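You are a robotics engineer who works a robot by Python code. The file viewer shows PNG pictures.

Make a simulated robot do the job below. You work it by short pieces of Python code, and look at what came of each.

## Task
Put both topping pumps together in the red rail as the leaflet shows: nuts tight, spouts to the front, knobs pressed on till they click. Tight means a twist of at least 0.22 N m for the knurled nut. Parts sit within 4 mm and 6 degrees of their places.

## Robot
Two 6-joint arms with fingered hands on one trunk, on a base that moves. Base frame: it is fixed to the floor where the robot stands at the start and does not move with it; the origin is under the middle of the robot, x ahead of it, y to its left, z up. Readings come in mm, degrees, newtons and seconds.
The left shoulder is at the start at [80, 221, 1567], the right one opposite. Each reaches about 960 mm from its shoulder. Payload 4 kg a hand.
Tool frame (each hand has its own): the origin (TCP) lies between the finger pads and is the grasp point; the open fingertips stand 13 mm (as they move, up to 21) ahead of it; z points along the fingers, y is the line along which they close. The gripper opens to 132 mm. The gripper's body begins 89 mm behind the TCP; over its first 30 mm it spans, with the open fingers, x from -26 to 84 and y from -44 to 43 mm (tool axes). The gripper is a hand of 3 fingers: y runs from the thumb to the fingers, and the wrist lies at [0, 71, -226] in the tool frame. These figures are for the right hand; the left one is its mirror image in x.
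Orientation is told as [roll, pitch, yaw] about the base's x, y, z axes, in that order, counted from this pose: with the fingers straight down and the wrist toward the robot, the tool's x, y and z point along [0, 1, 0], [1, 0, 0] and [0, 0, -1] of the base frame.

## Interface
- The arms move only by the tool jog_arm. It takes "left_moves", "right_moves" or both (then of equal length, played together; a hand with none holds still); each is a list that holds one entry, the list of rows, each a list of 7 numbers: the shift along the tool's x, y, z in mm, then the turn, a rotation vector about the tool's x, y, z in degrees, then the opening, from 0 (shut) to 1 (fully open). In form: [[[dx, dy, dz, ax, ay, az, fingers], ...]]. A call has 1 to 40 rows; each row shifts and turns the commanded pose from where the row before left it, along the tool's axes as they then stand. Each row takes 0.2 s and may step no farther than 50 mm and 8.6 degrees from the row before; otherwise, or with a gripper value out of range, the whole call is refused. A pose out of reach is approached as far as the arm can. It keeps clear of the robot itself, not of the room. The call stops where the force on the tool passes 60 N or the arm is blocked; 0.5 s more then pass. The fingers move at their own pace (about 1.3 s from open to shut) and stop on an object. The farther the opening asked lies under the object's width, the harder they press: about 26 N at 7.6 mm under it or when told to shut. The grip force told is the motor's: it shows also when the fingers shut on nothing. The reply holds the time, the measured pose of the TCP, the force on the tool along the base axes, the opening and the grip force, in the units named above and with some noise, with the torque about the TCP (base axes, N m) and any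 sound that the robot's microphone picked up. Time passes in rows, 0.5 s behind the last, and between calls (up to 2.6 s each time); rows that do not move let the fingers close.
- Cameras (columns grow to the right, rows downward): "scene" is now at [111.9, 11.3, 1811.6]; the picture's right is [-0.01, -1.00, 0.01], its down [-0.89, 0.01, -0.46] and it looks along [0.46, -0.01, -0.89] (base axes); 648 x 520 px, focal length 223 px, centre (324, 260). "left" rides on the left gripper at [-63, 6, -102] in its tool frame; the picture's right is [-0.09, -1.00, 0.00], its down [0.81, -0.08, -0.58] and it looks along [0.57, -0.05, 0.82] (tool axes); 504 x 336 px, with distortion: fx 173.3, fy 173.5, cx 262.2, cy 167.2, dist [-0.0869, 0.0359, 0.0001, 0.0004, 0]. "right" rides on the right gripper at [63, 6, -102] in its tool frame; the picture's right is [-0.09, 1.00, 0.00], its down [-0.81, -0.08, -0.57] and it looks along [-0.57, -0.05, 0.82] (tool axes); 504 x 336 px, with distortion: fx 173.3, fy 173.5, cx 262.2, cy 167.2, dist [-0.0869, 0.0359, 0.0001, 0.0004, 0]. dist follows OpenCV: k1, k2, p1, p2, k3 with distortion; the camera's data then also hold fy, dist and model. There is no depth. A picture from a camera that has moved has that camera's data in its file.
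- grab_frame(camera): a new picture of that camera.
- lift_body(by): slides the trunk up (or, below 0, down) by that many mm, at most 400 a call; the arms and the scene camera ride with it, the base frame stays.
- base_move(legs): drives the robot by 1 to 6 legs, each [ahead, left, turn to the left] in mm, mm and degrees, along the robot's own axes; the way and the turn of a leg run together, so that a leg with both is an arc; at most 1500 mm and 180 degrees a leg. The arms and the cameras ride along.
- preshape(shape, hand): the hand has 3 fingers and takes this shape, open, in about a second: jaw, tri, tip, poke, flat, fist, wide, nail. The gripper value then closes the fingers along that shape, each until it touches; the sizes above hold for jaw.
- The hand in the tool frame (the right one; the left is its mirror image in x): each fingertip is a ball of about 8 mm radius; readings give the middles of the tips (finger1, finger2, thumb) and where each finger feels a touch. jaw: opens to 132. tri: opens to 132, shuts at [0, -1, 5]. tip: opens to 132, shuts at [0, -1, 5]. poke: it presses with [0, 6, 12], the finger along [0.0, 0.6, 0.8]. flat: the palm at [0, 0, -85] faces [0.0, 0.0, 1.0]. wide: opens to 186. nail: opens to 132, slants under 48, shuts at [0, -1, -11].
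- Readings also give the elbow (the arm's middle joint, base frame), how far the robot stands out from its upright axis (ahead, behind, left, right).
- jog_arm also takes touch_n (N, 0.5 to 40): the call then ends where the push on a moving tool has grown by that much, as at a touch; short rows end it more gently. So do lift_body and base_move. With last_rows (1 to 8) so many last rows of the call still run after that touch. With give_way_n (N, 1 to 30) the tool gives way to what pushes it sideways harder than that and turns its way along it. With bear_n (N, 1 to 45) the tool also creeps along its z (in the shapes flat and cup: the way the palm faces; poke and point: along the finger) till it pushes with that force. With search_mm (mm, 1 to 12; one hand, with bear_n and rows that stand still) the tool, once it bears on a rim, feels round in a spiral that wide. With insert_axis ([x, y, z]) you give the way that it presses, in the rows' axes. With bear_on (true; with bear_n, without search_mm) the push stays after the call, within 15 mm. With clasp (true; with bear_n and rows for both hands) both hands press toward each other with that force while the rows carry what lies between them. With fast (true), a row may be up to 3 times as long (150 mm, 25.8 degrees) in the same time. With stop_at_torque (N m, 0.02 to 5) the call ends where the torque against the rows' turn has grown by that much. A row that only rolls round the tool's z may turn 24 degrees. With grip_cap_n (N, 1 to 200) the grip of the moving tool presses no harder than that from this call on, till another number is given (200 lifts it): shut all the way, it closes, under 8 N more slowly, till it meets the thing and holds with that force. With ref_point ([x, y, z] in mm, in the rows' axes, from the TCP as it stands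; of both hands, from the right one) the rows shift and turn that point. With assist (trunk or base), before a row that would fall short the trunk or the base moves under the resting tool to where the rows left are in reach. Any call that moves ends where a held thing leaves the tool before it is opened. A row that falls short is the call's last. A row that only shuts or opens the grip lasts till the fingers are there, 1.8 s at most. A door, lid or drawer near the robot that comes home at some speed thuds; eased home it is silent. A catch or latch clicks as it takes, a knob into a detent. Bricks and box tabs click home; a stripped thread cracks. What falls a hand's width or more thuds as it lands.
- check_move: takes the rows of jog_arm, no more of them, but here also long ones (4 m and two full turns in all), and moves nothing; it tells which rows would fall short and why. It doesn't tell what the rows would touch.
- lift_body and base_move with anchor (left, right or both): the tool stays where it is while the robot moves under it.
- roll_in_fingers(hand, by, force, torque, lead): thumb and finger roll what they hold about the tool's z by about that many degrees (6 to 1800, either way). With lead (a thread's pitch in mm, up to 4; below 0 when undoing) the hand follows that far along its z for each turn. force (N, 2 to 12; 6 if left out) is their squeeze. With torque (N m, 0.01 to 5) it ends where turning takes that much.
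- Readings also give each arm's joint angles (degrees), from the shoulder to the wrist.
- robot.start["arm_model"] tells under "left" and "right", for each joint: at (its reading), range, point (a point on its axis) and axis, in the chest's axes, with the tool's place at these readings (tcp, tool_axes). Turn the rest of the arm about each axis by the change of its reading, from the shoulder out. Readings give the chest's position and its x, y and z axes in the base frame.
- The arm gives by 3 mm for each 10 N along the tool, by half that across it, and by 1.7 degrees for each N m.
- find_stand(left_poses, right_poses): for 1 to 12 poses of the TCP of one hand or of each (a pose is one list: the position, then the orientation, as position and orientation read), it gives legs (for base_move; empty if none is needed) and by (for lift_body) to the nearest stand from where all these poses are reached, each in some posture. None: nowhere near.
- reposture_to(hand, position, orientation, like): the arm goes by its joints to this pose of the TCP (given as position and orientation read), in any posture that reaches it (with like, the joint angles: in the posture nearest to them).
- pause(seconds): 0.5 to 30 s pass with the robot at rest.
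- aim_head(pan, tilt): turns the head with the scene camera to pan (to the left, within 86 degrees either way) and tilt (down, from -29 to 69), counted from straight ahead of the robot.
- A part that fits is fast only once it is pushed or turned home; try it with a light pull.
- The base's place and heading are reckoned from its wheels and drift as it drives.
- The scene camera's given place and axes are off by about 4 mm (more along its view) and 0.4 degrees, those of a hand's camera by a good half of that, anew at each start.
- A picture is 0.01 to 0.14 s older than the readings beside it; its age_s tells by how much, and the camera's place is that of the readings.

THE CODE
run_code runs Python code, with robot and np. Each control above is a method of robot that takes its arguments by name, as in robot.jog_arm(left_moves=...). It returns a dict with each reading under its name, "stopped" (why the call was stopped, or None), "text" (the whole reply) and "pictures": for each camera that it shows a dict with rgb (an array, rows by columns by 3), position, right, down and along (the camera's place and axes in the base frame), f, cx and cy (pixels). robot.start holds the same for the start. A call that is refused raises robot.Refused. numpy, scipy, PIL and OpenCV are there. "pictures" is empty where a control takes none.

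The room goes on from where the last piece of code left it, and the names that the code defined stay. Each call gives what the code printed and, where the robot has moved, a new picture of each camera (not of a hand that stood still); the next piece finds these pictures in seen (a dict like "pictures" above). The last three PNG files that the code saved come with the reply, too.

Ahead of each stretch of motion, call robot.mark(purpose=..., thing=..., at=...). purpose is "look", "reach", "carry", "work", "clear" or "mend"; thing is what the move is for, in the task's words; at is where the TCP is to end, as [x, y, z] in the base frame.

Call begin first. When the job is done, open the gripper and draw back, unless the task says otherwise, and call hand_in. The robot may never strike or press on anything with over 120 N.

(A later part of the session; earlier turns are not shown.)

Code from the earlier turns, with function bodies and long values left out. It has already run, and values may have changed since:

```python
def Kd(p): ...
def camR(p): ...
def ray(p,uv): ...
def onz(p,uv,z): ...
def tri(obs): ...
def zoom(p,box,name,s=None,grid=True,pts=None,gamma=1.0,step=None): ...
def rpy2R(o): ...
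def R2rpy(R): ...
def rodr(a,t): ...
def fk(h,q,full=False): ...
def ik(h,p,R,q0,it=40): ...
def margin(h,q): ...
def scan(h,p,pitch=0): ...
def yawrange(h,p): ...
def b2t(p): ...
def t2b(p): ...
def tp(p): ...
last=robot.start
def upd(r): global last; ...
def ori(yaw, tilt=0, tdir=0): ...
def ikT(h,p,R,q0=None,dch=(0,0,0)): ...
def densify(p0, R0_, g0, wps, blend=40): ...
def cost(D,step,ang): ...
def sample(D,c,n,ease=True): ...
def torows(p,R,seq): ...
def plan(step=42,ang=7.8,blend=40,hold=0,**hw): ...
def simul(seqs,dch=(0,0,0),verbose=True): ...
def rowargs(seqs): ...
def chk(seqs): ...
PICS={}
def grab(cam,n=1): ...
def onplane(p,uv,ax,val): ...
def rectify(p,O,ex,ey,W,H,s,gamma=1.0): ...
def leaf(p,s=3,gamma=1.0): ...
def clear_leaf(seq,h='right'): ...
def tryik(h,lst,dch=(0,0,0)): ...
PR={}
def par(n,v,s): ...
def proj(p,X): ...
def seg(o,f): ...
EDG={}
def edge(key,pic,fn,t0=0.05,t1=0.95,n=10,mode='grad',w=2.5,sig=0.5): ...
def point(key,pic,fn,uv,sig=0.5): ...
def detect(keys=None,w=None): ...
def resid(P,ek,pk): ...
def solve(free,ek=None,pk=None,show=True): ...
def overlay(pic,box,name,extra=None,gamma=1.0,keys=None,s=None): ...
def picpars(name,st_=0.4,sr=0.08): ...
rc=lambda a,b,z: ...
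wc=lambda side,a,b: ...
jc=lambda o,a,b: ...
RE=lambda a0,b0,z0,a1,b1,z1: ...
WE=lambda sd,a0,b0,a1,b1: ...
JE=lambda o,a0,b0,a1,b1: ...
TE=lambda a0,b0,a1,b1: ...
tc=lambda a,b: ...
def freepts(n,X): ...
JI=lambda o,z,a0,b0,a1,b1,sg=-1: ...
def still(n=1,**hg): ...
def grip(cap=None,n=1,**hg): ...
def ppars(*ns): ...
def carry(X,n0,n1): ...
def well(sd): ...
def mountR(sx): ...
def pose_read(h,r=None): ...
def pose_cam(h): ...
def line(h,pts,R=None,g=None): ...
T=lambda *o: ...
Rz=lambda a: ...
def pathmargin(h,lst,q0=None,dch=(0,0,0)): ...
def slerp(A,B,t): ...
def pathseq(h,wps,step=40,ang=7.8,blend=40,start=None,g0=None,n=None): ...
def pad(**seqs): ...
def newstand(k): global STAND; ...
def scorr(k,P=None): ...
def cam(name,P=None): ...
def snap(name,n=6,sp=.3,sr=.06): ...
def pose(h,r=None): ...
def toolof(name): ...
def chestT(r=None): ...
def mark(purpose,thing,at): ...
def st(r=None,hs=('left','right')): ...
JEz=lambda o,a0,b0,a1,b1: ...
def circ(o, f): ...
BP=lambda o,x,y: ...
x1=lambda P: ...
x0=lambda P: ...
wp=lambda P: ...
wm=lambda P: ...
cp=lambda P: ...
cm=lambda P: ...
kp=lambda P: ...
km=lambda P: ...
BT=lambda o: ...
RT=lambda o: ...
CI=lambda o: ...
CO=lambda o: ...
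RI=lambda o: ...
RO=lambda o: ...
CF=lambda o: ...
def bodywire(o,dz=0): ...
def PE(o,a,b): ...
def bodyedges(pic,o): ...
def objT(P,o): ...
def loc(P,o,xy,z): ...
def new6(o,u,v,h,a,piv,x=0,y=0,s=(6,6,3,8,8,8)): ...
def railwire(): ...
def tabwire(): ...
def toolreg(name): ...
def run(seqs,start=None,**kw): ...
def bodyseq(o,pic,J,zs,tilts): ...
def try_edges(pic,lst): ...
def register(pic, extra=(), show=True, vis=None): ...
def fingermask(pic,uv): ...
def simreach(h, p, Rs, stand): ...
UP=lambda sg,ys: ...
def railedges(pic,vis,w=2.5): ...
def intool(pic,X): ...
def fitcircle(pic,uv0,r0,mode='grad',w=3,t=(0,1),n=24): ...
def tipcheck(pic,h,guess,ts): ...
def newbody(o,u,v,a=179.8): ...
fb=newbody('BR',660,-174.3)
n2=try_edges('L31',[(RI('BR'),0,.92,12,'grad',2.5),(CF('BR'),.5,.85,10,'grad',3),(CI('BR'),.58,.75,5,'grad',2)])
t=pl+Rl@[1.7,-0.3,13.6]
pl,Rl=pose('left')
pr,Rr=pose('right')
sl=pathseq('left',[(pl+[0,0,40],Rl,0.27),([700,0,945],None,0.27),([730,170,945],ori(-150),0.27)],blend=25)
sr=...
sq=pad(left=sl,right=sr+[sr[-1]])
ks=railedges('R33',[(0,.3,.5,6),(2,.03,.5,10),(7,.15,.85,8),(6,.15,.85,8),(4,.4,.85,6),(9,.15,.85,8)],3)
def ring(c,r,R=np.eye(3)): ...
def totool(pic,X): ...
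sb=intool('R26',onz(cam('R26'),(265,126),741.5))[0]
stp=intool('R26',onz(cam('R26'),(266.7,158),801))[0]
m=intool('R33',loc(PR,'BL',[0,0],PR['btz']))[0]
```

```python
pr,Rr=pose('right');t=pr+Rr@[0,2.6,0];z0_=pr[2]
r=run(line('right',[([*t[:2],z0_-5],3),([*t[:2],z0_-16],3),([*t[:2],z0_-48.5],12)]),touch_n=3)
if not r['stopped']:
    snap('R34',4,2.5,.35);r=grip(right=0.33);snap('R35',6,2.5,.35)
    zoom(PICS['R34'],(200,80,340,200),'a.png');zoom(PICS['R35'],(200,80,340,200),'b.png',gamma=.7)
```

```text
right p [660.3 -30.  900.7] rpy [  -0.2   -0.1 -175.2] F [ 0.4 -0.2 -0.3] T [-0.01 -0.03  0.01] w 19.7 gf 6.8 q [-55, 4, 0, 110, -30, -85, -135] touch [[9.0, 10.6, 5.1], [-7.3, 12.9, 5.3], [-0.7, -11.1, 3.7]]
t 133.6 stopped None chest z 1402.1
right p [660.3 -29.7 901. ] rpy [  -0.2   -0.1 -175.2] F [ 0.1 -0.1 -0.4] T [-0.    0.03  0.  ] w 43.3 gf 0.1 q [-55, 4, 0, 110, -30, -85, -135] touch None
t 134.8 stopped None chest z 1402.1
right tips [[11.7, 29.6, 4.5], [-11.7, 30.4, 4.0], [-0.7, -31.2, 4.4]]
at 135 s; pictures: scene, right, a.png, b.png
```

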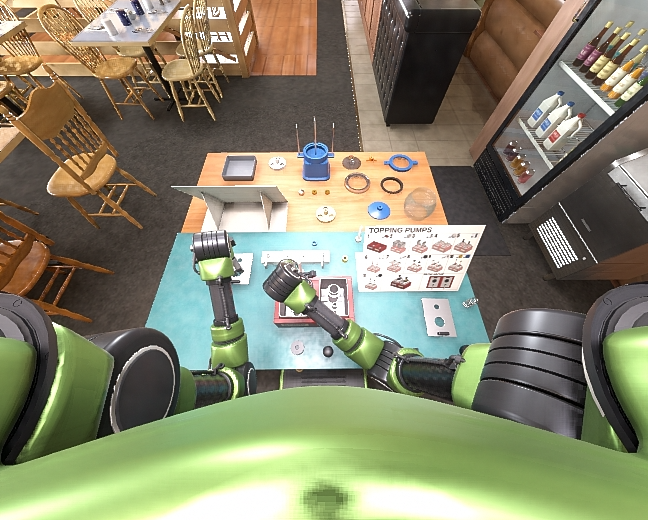

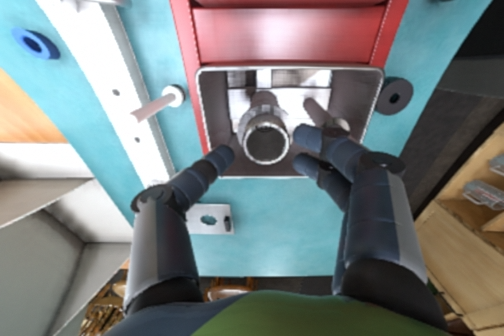

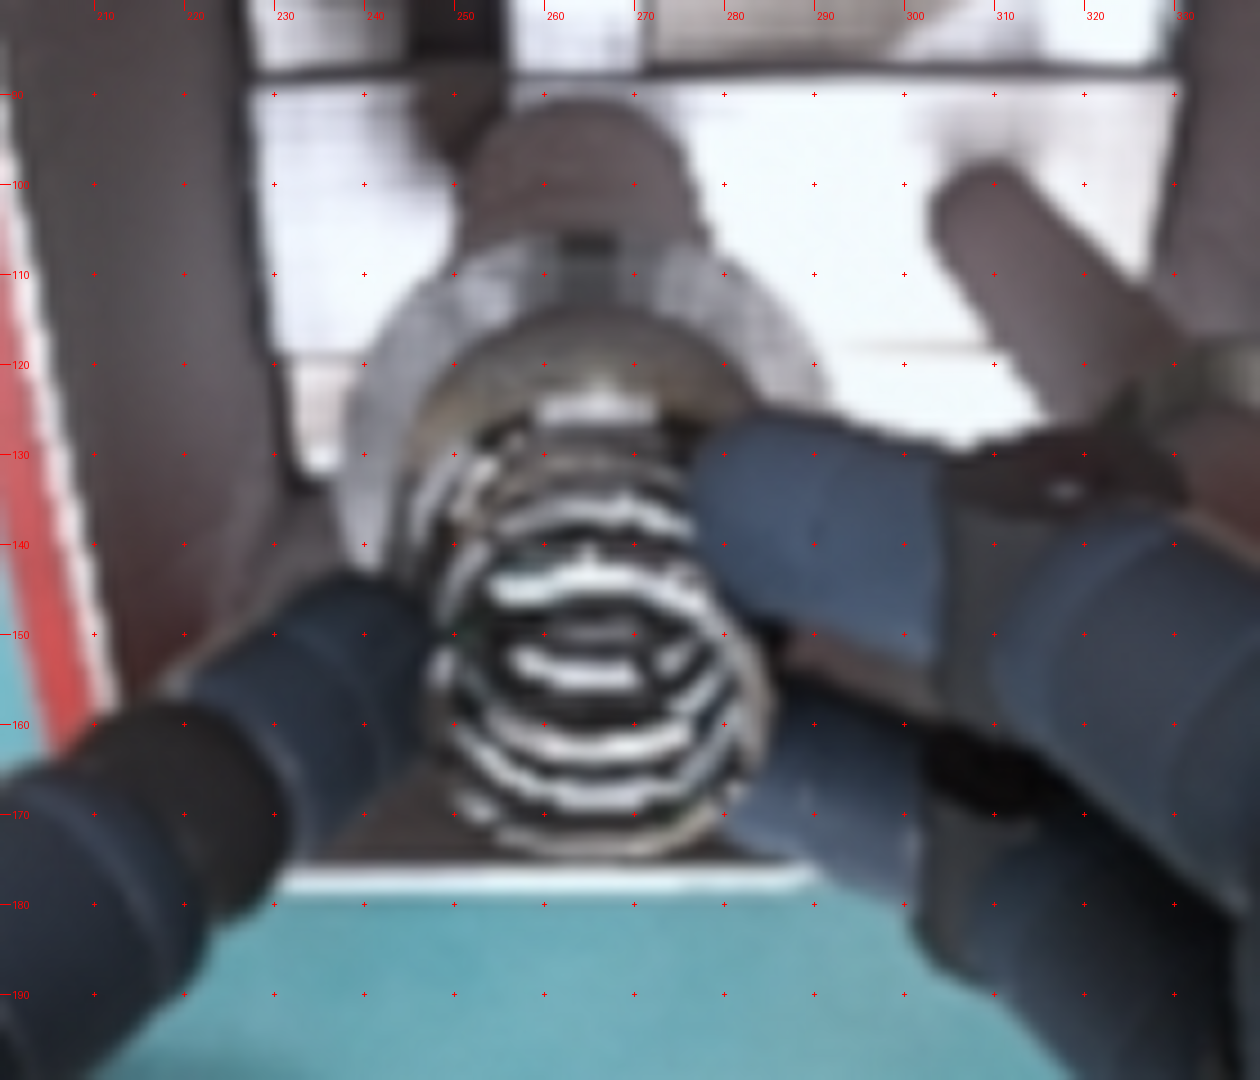

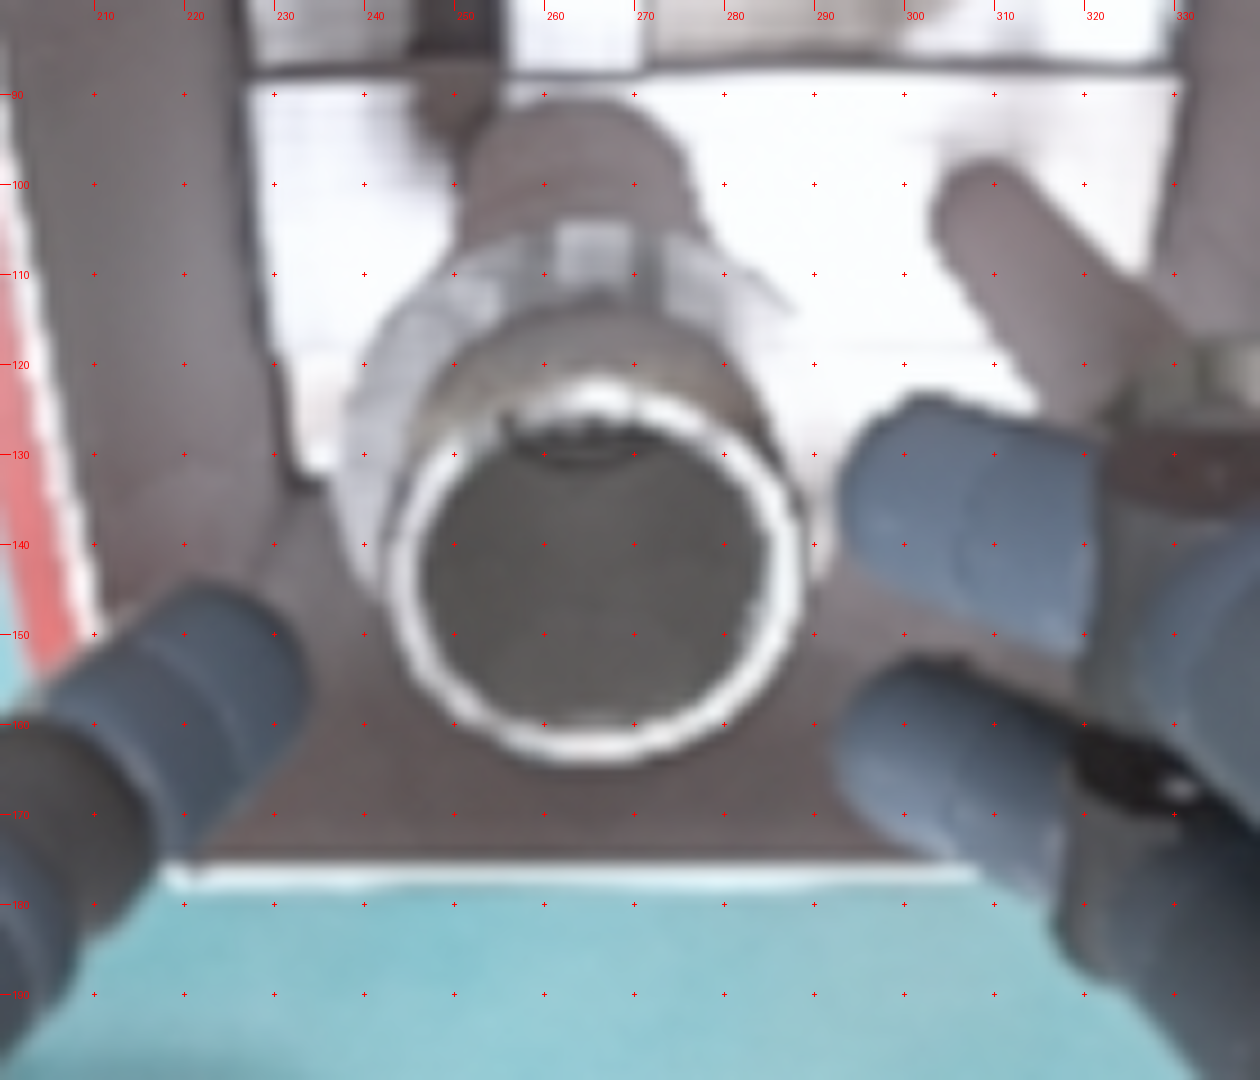

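```python
pl,Rl=pose('left');pr,Rr=pose('right')
sr=pathseq('right',[(pr+[0,0,35],Rr,0.35),([650,-420,930],None,0.38),([636,-726,870],ori(90),0.38),([636,-726,822],ori(90),0.38)],step=44,blend=[20,40,25])
sl=[(pl,Rl,0.27)]*6+pathseq('left',[([780,-20,920],None,0.27),([786,-41,895],ori(-120),0.27),([786,-41,872],ori(-120),0.27)],blend=15,n=len(sr)-6)
sq=pad(left=sl+[sl[-1]],right=sr)
if simul(sq): mark('reach','second spring and piston',[636,-726,796]);r=run(sq)
snap('R36',8,1.5,.25);snap('L36',8,1.5,.25)
zoom(PICS['R36'],(220,90,310,180),'a.png');zoom(PICS['L36'],(210,80,320,190),'b.png',gamma=2)
```

```text
left rows 20 min margin 8.9 at 0 [10, -4, 0, 126, -13, -84, -163] max err 0.0 end [-24, 10, 0, 97, -40, -99, -105]
right rows 20 min margin 12.1 at 8 [-8, -16, 0, 135, -30, -90, -138] max err 0.0 end [46, 4, 0, 96, -28, -71, -133]
left p [785.4 -41.1 871.8] rpy [   0.1   -0.  -120.4] F [-0.1  0.2 -0.1] T [0.01 0.01 0.  ] w 36.6 gf 0.0 q [-26, 8, 0, 100, -41, -100, -104] touch None
right p [ 636.1 -727.9  823.2] rpy [ 0.   0.2 90.5] F [-0.6 -0.2 -0.5] T [ 0.01 -0.    0.  ] w 50.1 gf 0.1 q [48, 4, 0, 97, -27, -70, -136] touch None
t 139.9 stopped None chest z 1401.5
at 140 s; pictures: scene, right, left, a.png, b.png
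```

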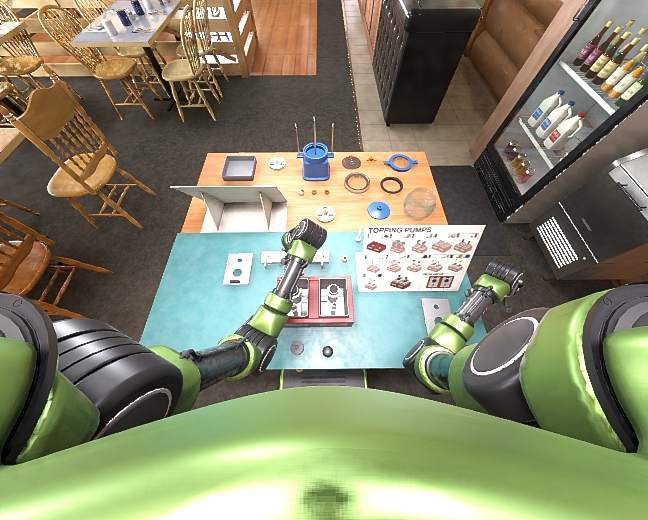

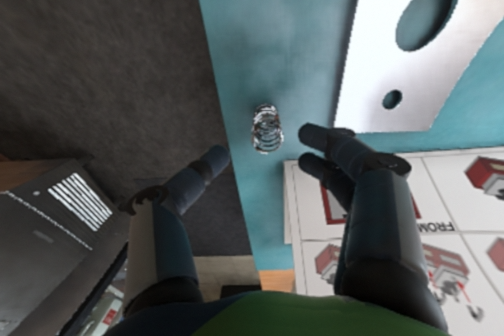

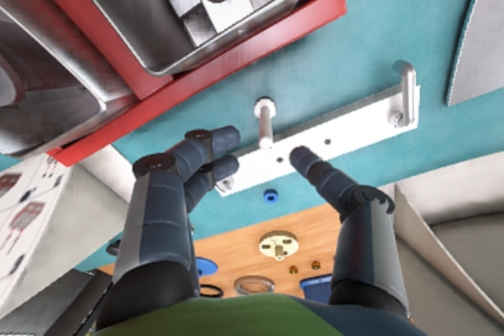

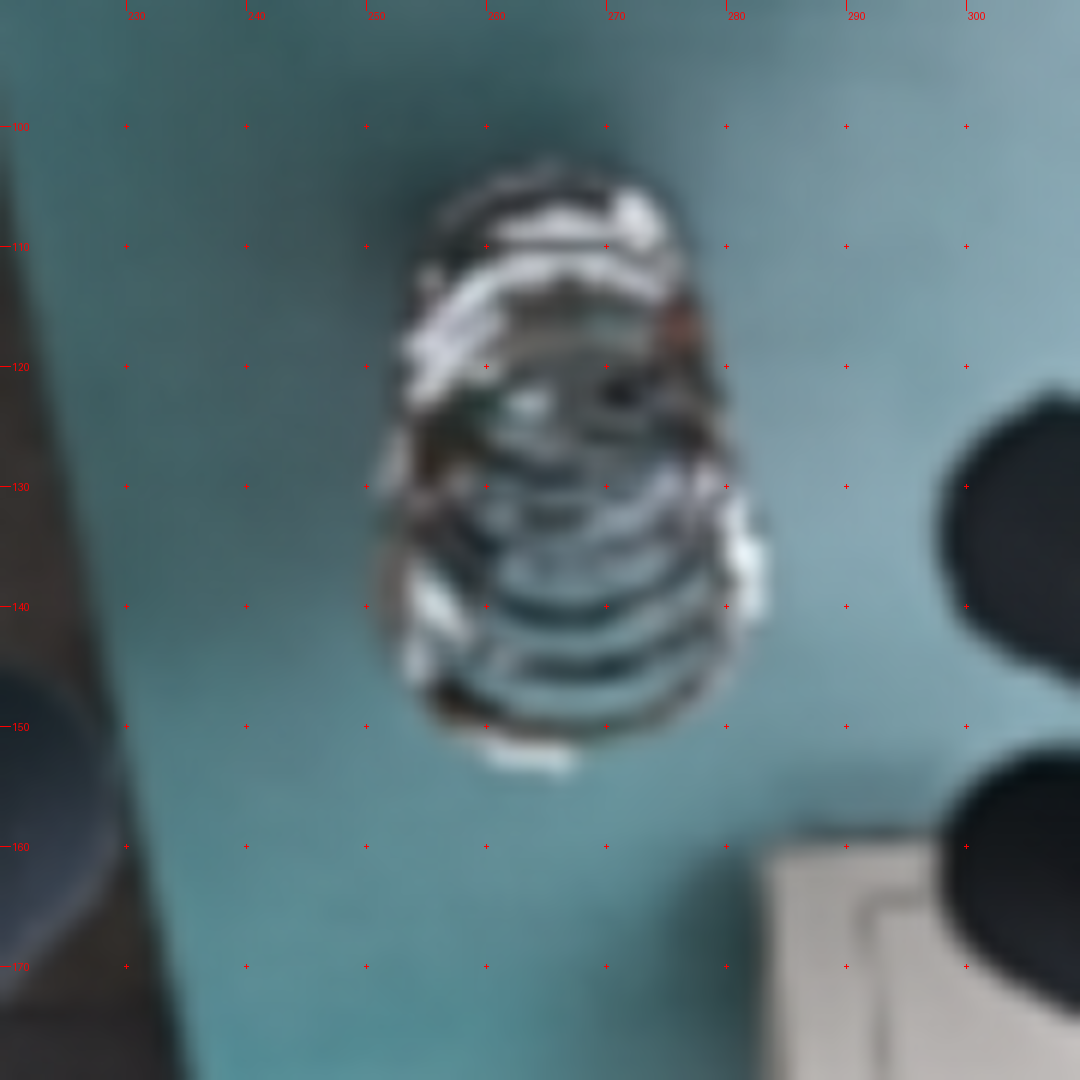

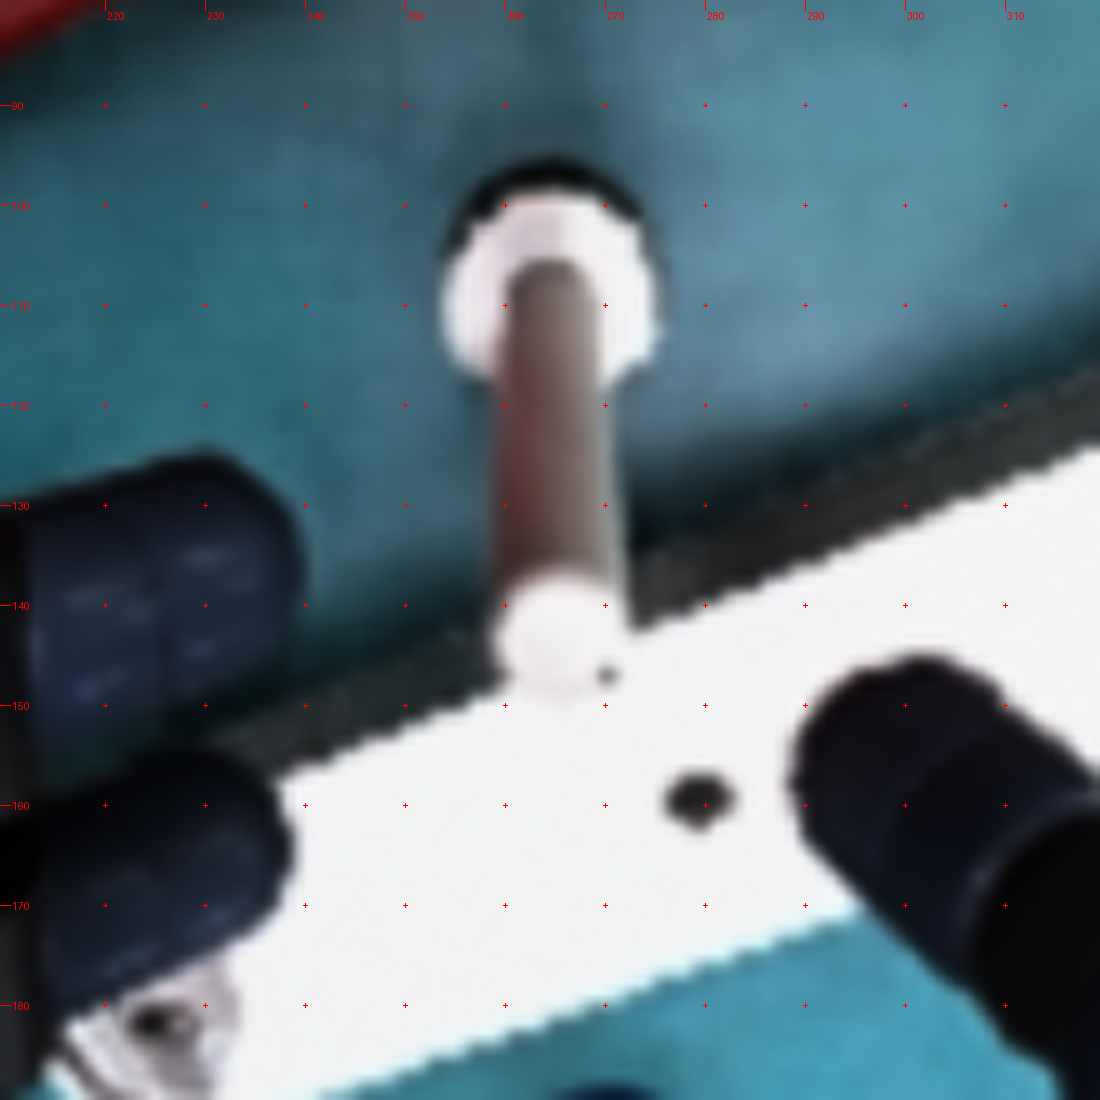

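```python
a=intool('R36',onz(cam('R36'),(267,139.5),801))[0];b=intool('L36',onz(cam('L36'),(265.5,143),850))[0];b2=intool('L36',onz(cam('L36'),(264.7,109.5),757))[0];print(a,b,b2)
pl,Rl=pose('left');pr,Rr=pose('right');bb=(b+b2)/2
tl=pl+Rl@[bb[0]-0.8,bb[1]-2.3,0];tr=pr+Rr@[a[0]-0.2,a[1]-3.2,0]
sq=pad(left=line('left',[([*tl[:2],860],12),([*tl[:2],836],12)])['left'],right=line('right',[([*tr[:2],812],12),([*tr[:2],795.5],9)])['right'])
r=run(sq)
snap('R37',6,1.5,.25);snap('L37',6,1.5,.25)
zoom(PICS['R37'],(200,100,330,200),'a.png');zoom(PICS['L37'],(200,90,330,200),'b.png',gamma=2)
```

```text
[ 0.59  4.33 22.2 ] [ 0.34 -1.65 21.85] [  0.1   -1.64 114.85]
left p [787.2 -38.4 837. ] rpy [   0.1   -0.2 -120.4] F [-0.5 -0.7  0. ] T [-0.02  0.03  0.02] w 36.6 gf 0.1 q [-25, 8, 0, 94, -40, -96, -101] touch None
right p [ 636.4 -728.3  796.9] rpy [ 0.   0.2 90.5] F [ 0.  -0.2  0. ] T [ 0.02 -0.03  0.01] w 50.1 gf 0.1 q [48, 4, 0, 92, -28, -66, -133] touch None
t 141.2 stopped None chest z 1401.6
at 141 s; pictures: scene, right, left, a.png, b.png
```

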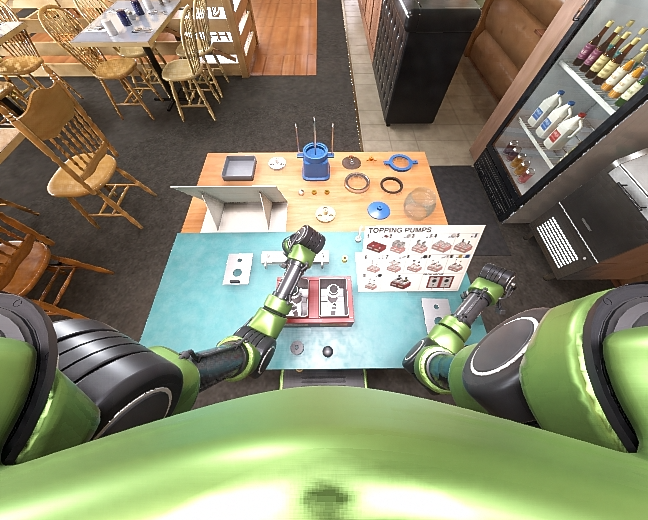

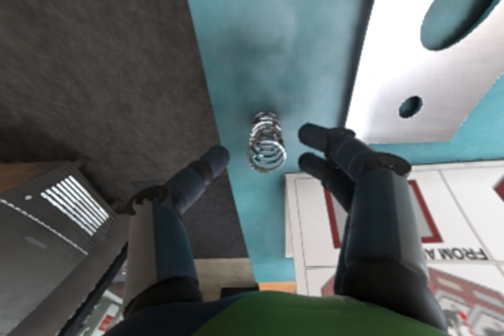

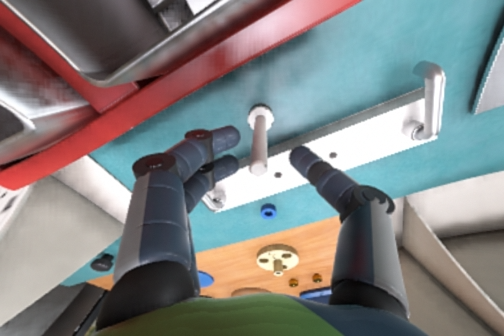

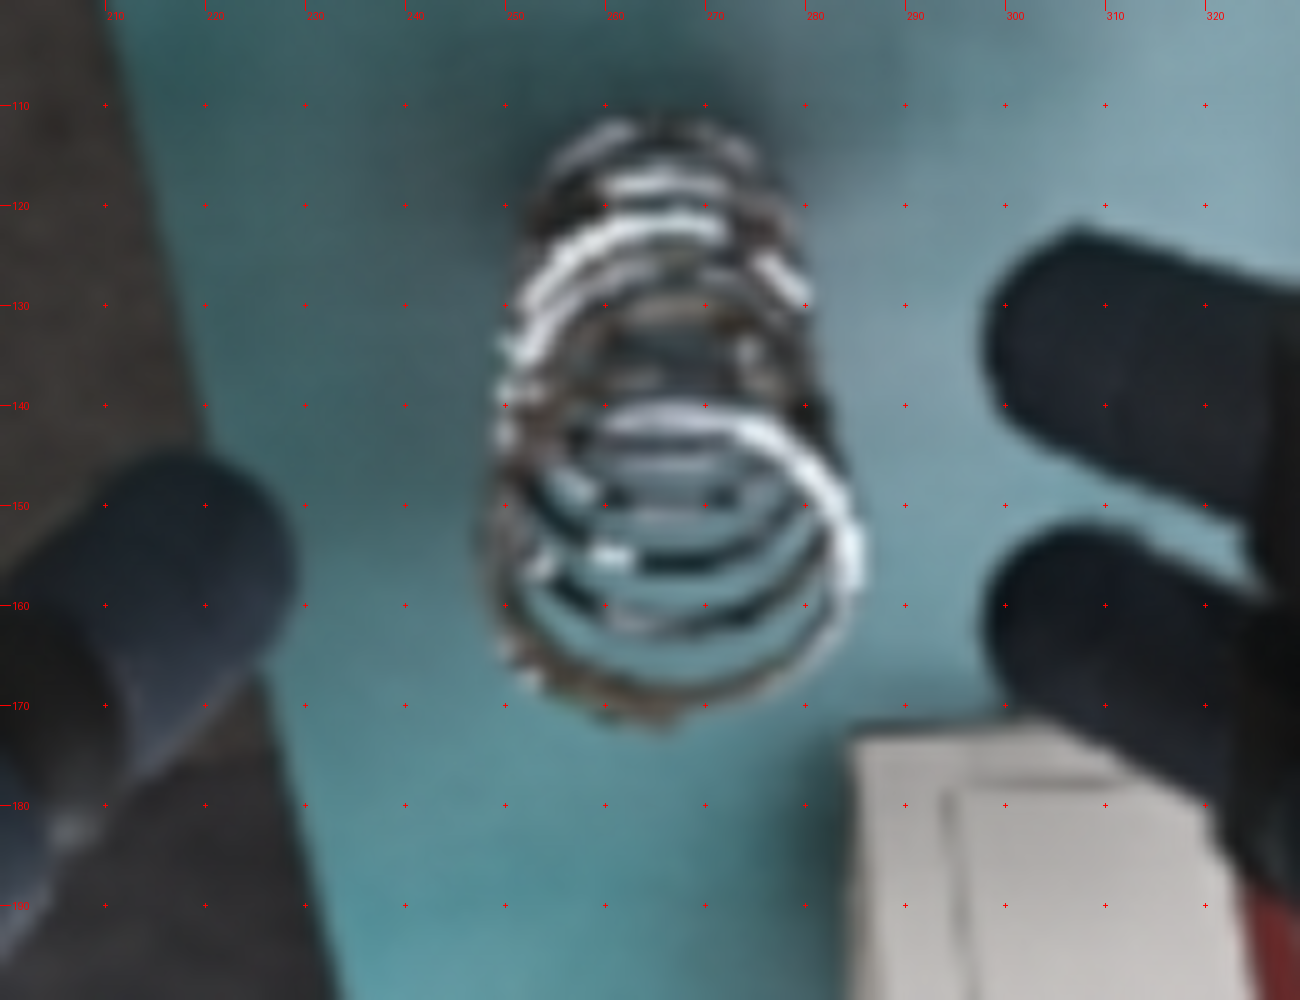

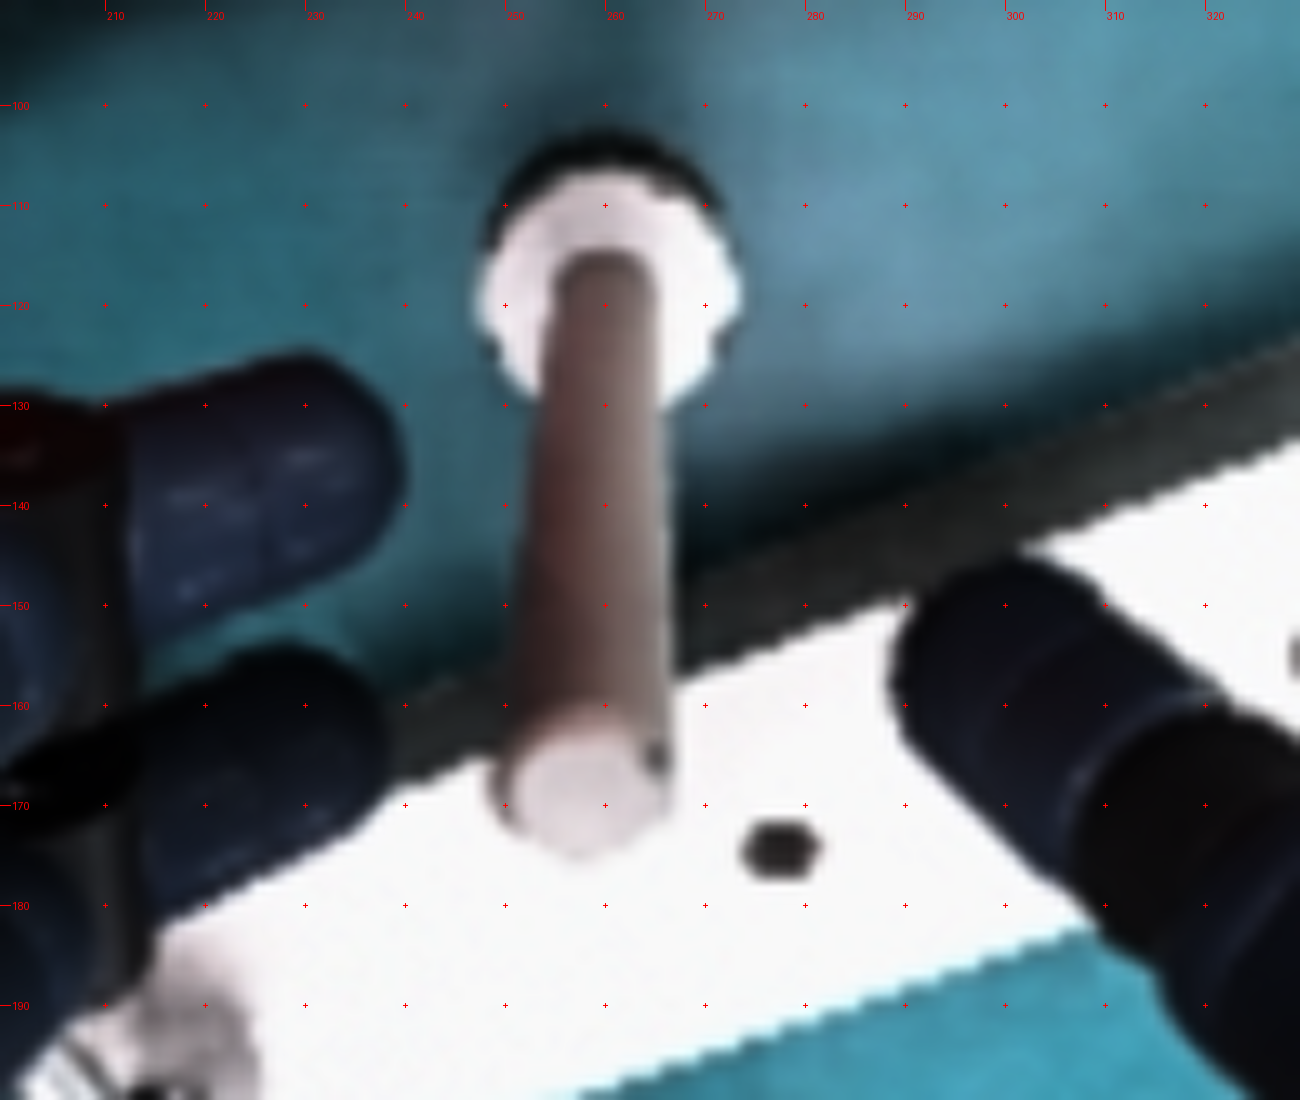

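```python
r=grip(cap=7,left=0,right=0)
snap('R38',6,1.5,.25);snap('L38',6,1.5,.25)
zoom(PICS['R38'],(200,100,330,200),'a.png');zoom(PICS['L38'],(200,90,330,200),'b.png',gamma=1.5)
```

```text
left p [787.  -38.6 837.1] rpy [   0.1   -0.1 -120.4] F [ 0.1 -0.1  0.2] T [ 0.01 -0.02  0.01] w 0.3 gf 4.9 q [-25, 8, 0, 94, -40, -96, -101] touch [[-5.9, 6.3, 5.2], [6.0, 6.7, 3.9], [-0.3, -1.7, 3.7]]
right p [ 636.5 -728.3  797. ] rpy [ 0.   0.2 90.5] F [-0.  -0.  -0.2] T [0.01 0.01 0.03] w 19.0 gf 5.3 q [48, 4, 0, 92, -28, -66, -133] touch [[8.0, 15.4, 4.8], [-6.9, 11.8, 4.9], [0.2, -9.4, 4.0]]
t 143.2 stopped None chest z 1401.5
left tips [[-12.6, 9.4, 5.3], [11.7, 9.3, 5.4], [-1.5, -8.1, 4.1]]
right tips [[11.7, 19.5, 4.1], [-12.3, 18.4, 4.9], [-0.4, -15.6, 4.2]]
at 143 s; pictures: scene, right, left, a.png, b.png
```

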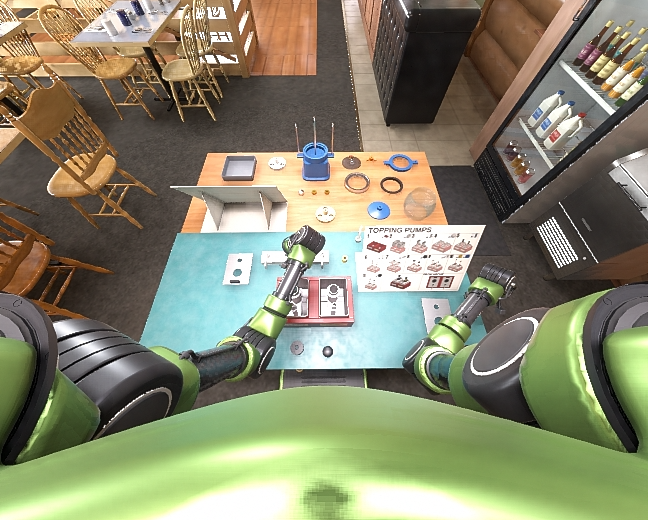

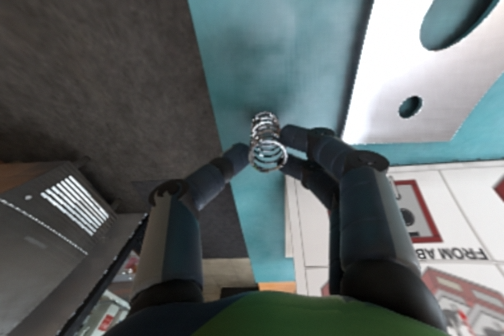

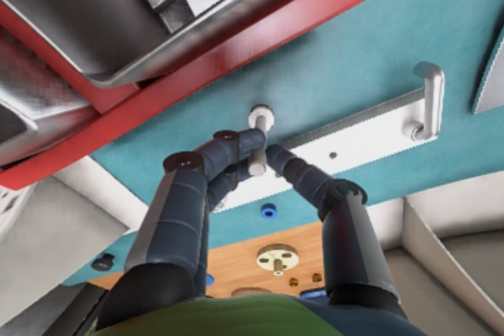

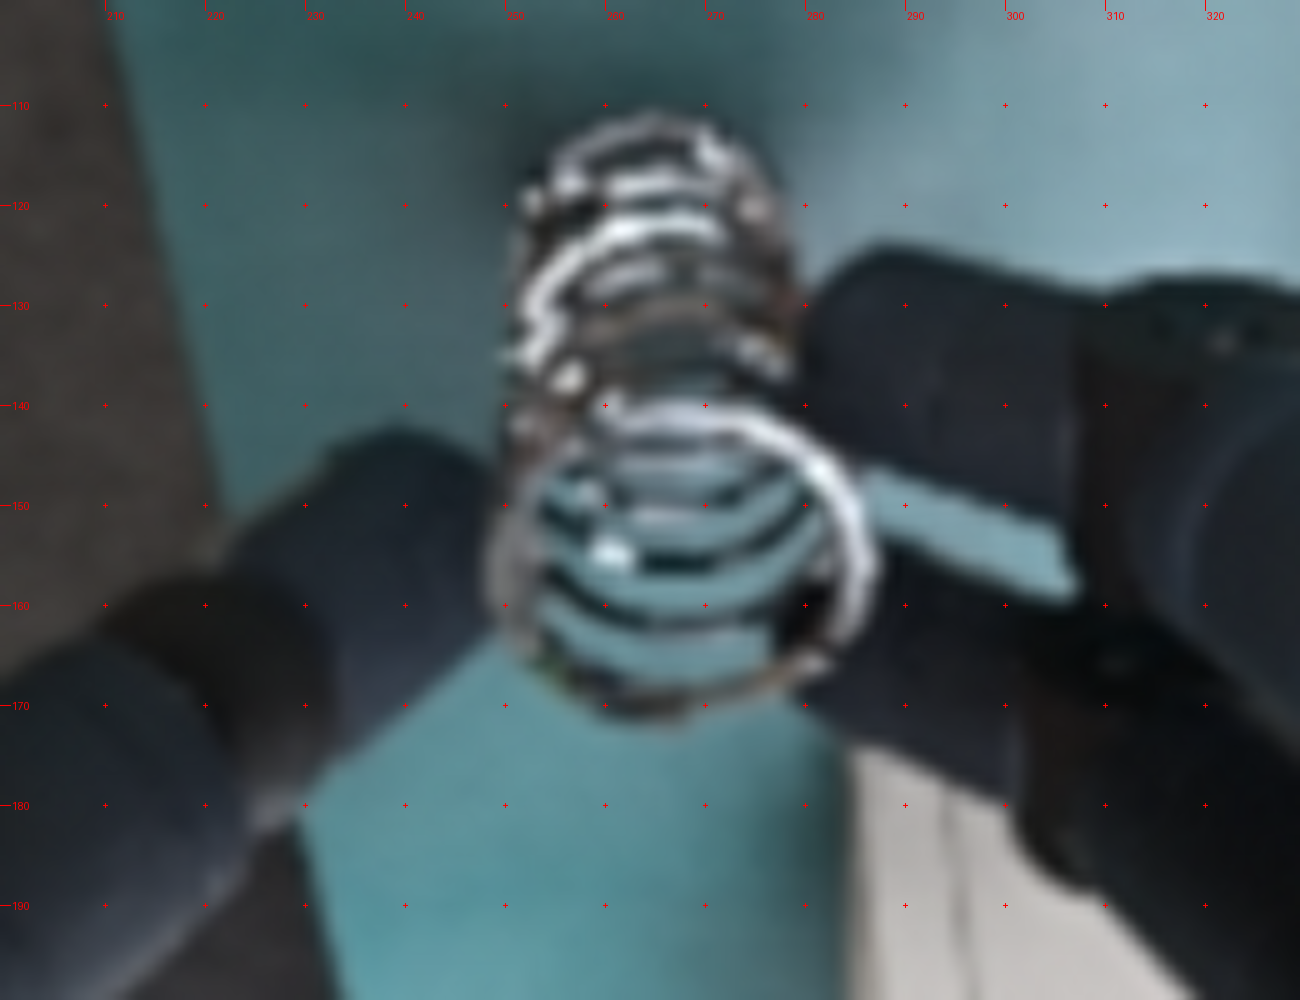

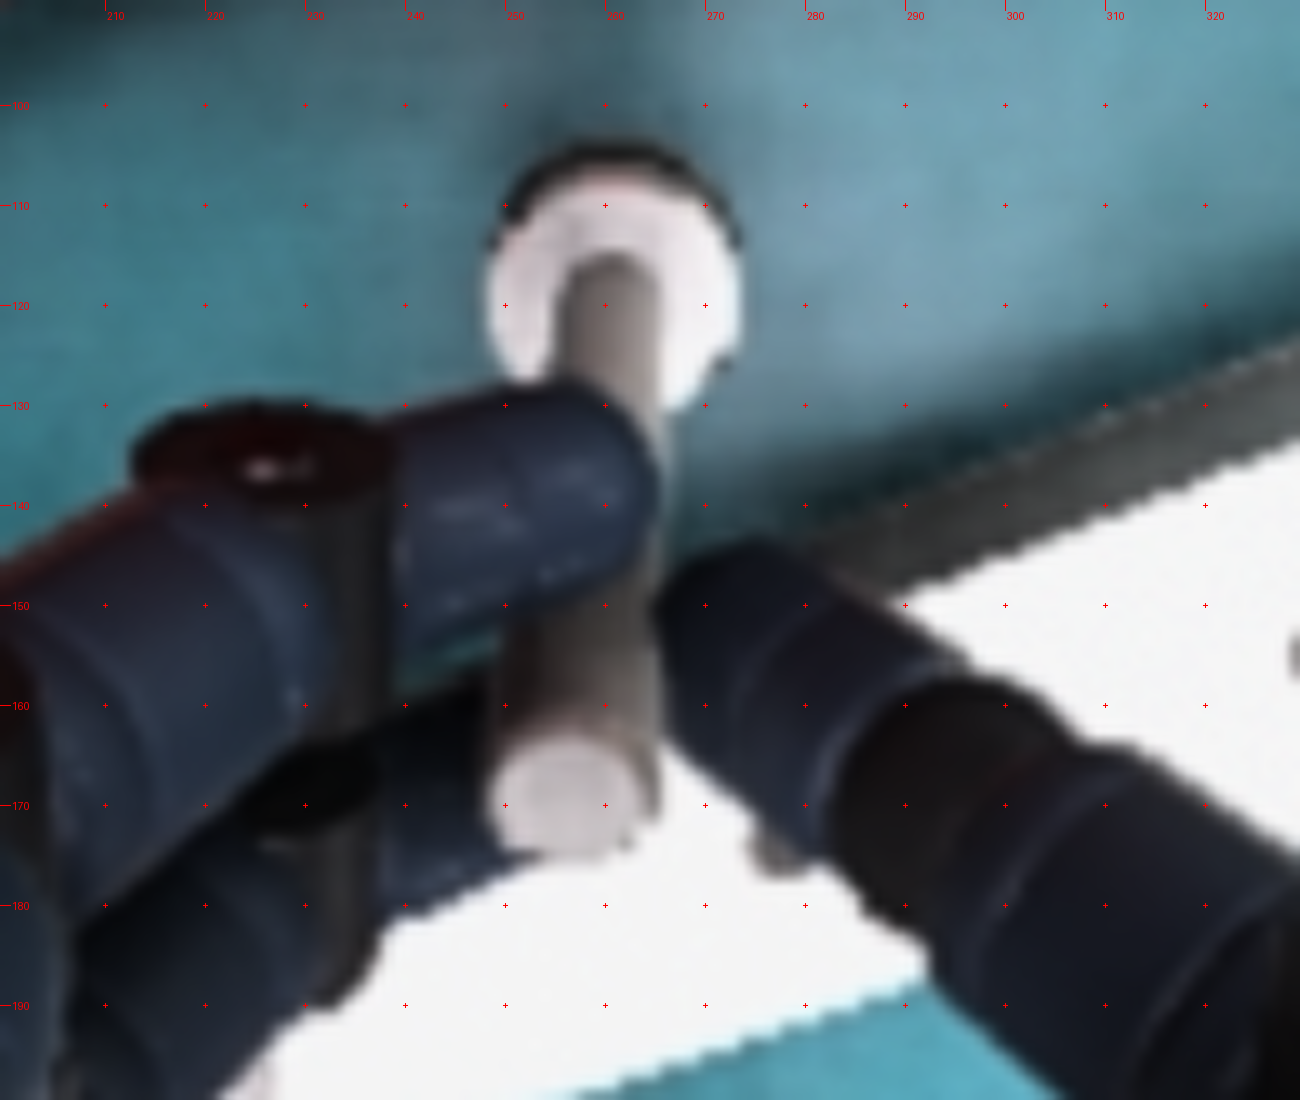

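```python
pl,Rl=pose('left');pr,Rr=pose('right')
sr=[(pr,Rr,0)]+pathseq('right',[(pr+[0,0,25],Rr,0),(pr+[-10,30,110],None,0),([635,-450,965],None,0),([661,-176,965],ori(165),0),([661,-176,948],ori(165),0)],step=40,blend=[10,40,40,12])
sl=[(pl,Rl,0)]+pathseq('left',[(pl+[0,0,40],Rl,0),([775,0,950],None,0),([735,40,990],ori(-160),0)],step=30,blend=20)
sq=pad(left=sl,right=sr+[sr[-1]])
if simul(sq): mark('carry','right spring',[661,-176,899]);r=run(sq)
```

```text
left rows 20 min margin 15.2 at 8 [-11, 0, 0, 131, -19, -94, -157] max err 0.0 end [-11, 0, 0, 131, -19, -94, -157]
right rows 20 min margin 5.7 at 11 [-3, -16, 0, 141, -28, -94, -144] max err 0.0 end [-41, -4, 0, 127, -33, -97, -136]
left p [735.   41.8 989.4] rpy [  -0.1    0.3 -159.6] F [-0.1 -0.7 -1. ] T [-0.02 -0.    0.  ] w 0.7 gf 7.1 q [-13, -2, 0, 132, -21, -94, -155] touch [[-5.0, 7.1, 3.9], [6.0, 8.5, 4.8], [0.6, 0.4, 3.8]]
right p [ 665.1 -175.   947.6] rpy [ -0.2   0.1 164.7] F [0.1 0.4 0. ] T [0.03 0.01 0.04] w 17.3 gf 5.0 q [-41, -6, 0, 129, -33, -96, -135] touch [[7.9, 14.0, 4.3], [-7.6, 12.6, 4.6], [0.3, -10.1, 4.1]]
t 148.3 stopped None chest z 1401.1
at 148 s; pictures: scene, right, left
```

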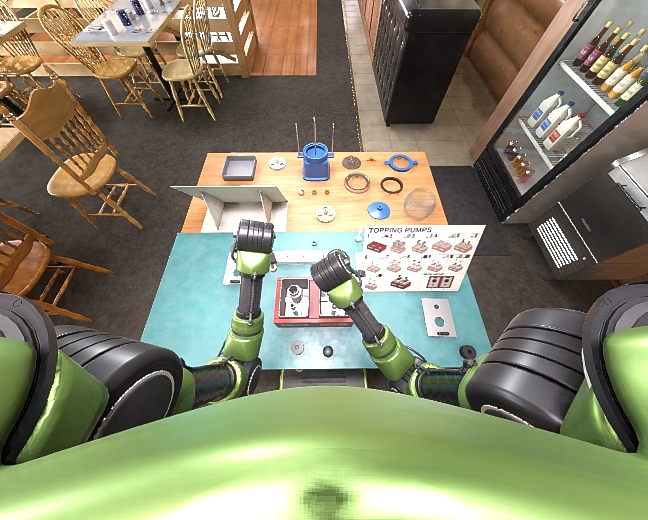

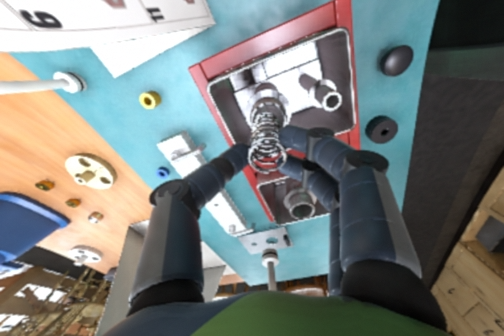

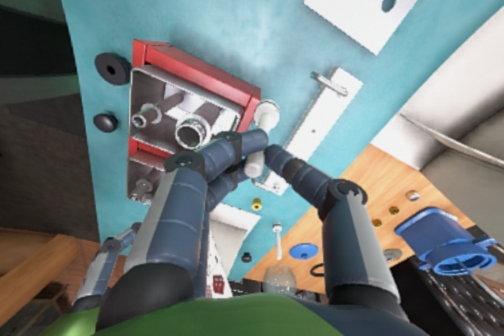

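```python
snap('R39',8,2.5,.35);snap('L39',8,2.5,.35)
ks=railedges('R39',[(0,.5,.97,8),(1,.05,.95,10),(2,.75,.97,6),(11,.15,.85,8),(10,.5,.85,6),(8,.15,.85,8)],3)
for it in range(2): detect(ks,w=3 if it==0 else 2);solve(ppars('R39'),ks,[],show=it==1)
print([round(PR[k],2) for k in ppars('R39')])
n2=try_edges('R39',[(RI('BR'),0,.92,12,'grad',2.5),(CF('BR'),.05,.45,10,'grad',2.5)])
o2=[k for k in EDG if k.startswith('L31_') and int(k[4:-1])>=7]
for it in range(2): detect(n2);solve(['BRu','BRv','BRa'],n2,[],show=it==1)
sb=intool('R38',onz(cam('R38'),(264.7,124.5),741.5))[0];print(sb)
m=intool('R39',loc(PR,'BR',[0,0],PR['btz']))[0];print('mouth',m)
overlay('R39',(200,20,365,190),'a.png',extra=bodywire('BR')[1:]+[totool('R39',ring(sb,13.2))],keys=ks+n2)
zoom(PICS['R39'],(225,80,305,180),'b.png')
```

```text
rms px {'R39_3x': 0.76}
[2.35, -0.12, -1.19, -0.21, 0.06, 0.14]
BRu=660.51±0.18  BRv=-174.56±0.26  BRa=180.08±0.33
rms px {'R39_6x': 0.51, 'R39_7x': 0.85}
[ 0.66  2.79 55.5 ]
mouth [ 2.14  6.75 63.09]
at 148 s; pictures: a.png, b.png
```

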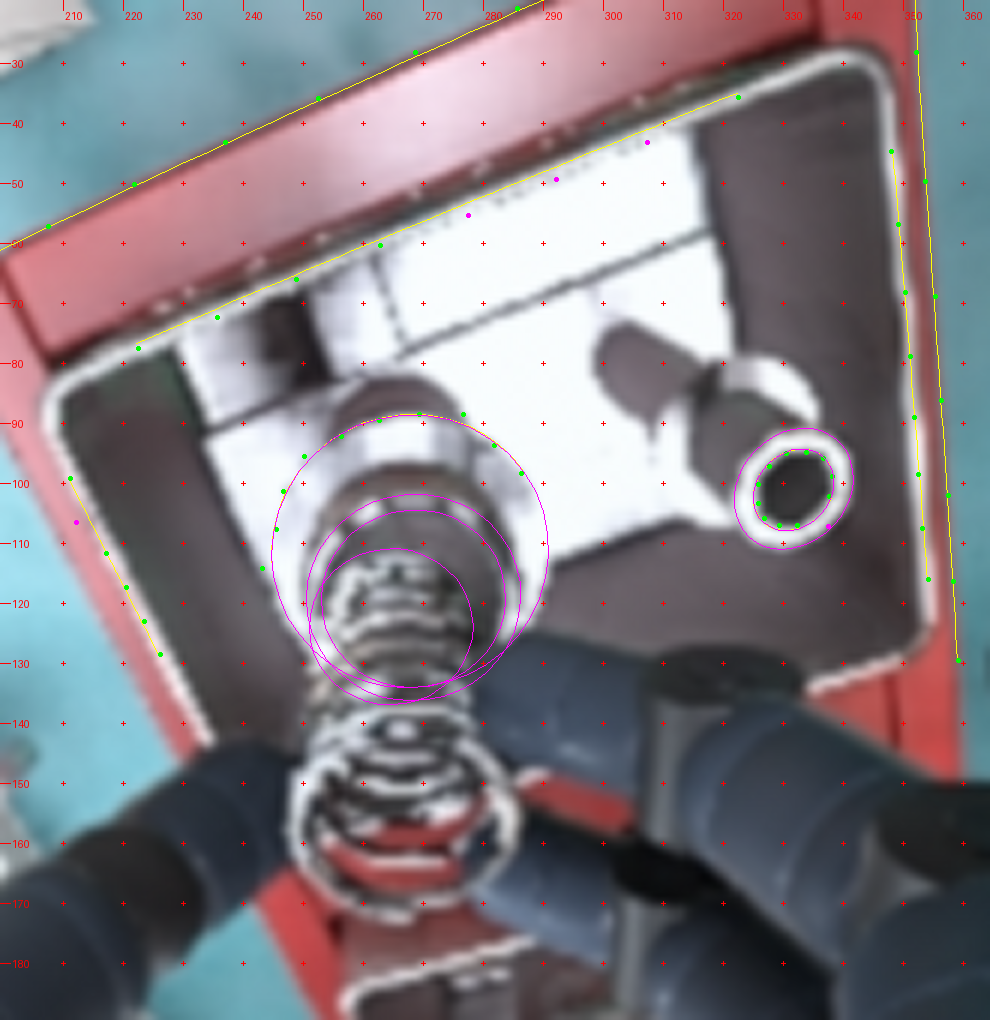

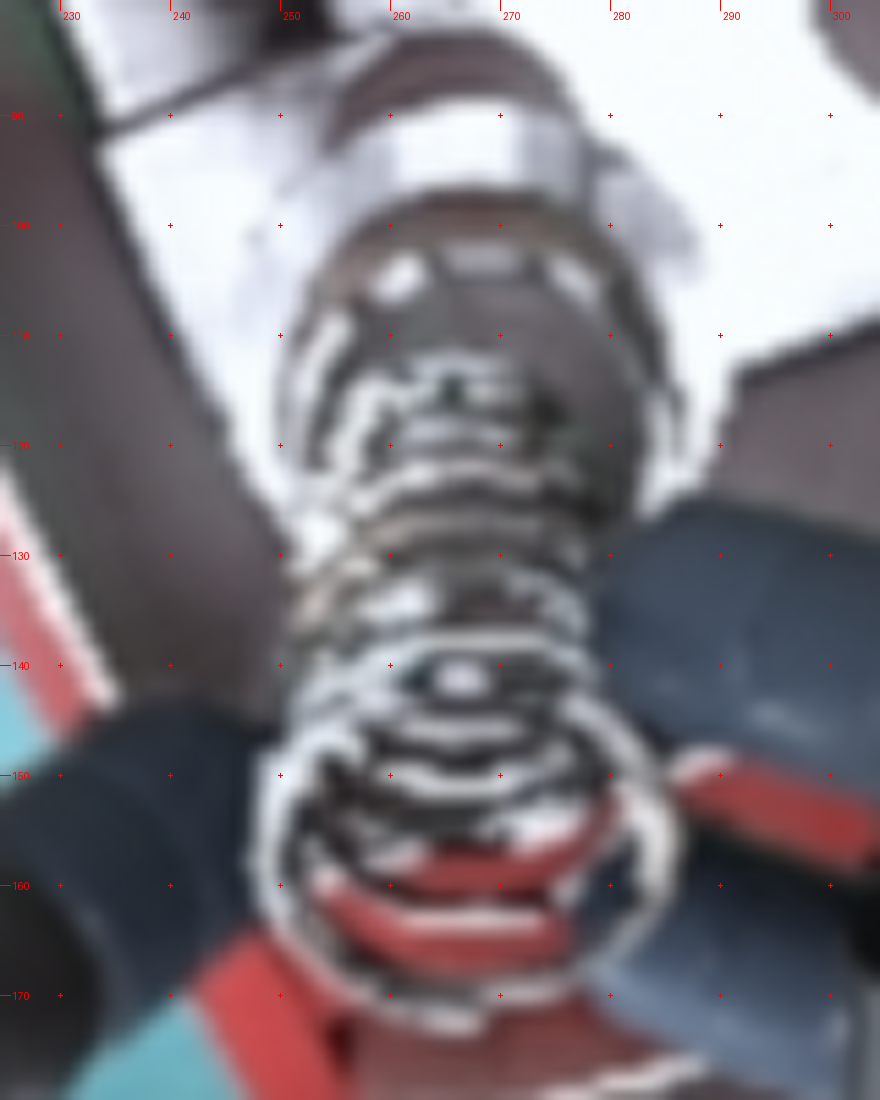

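```python
pr,Rr=pose('right');t=pr+Rr@[1.8,3.0,0];z0_=pr[2]
r=run(line('right',[([*t[:2],z0_-2],3),([*t[:2],z0_-15],3),([*t[:2],z0_-48.5],12)]),touch_n=3)
if not r['stopped']:
    r=grip(right=0.33);snap('R40',6,2.5,.35)
    zoom(PICS['R40'],(200,80,340,200),'b.png',gamma=.7)
```

```text
right p [ 662.9 -176.4  898.5] rpy [ -0.1  -0.  164.7] F [-0.9 -0.3 -0.2] T [ 0.04 -0.01 -0.02] w 17.6 gf 6.6 q [-41, -10, 0, 124, -33, -88, -130] touch [[8.2, 14.0, 3.9], [-7.9, 12.0, 4.7], [-0.1, -9.6, 3.6]]
t 152.5 stopped stopped in row 10 (right hand): the force on the tool changed by as much as was asked; the commanded pose now lies on the row's line, as far along as the tool got chest z 1401.0
at 152 s; pictures: scene, right
```

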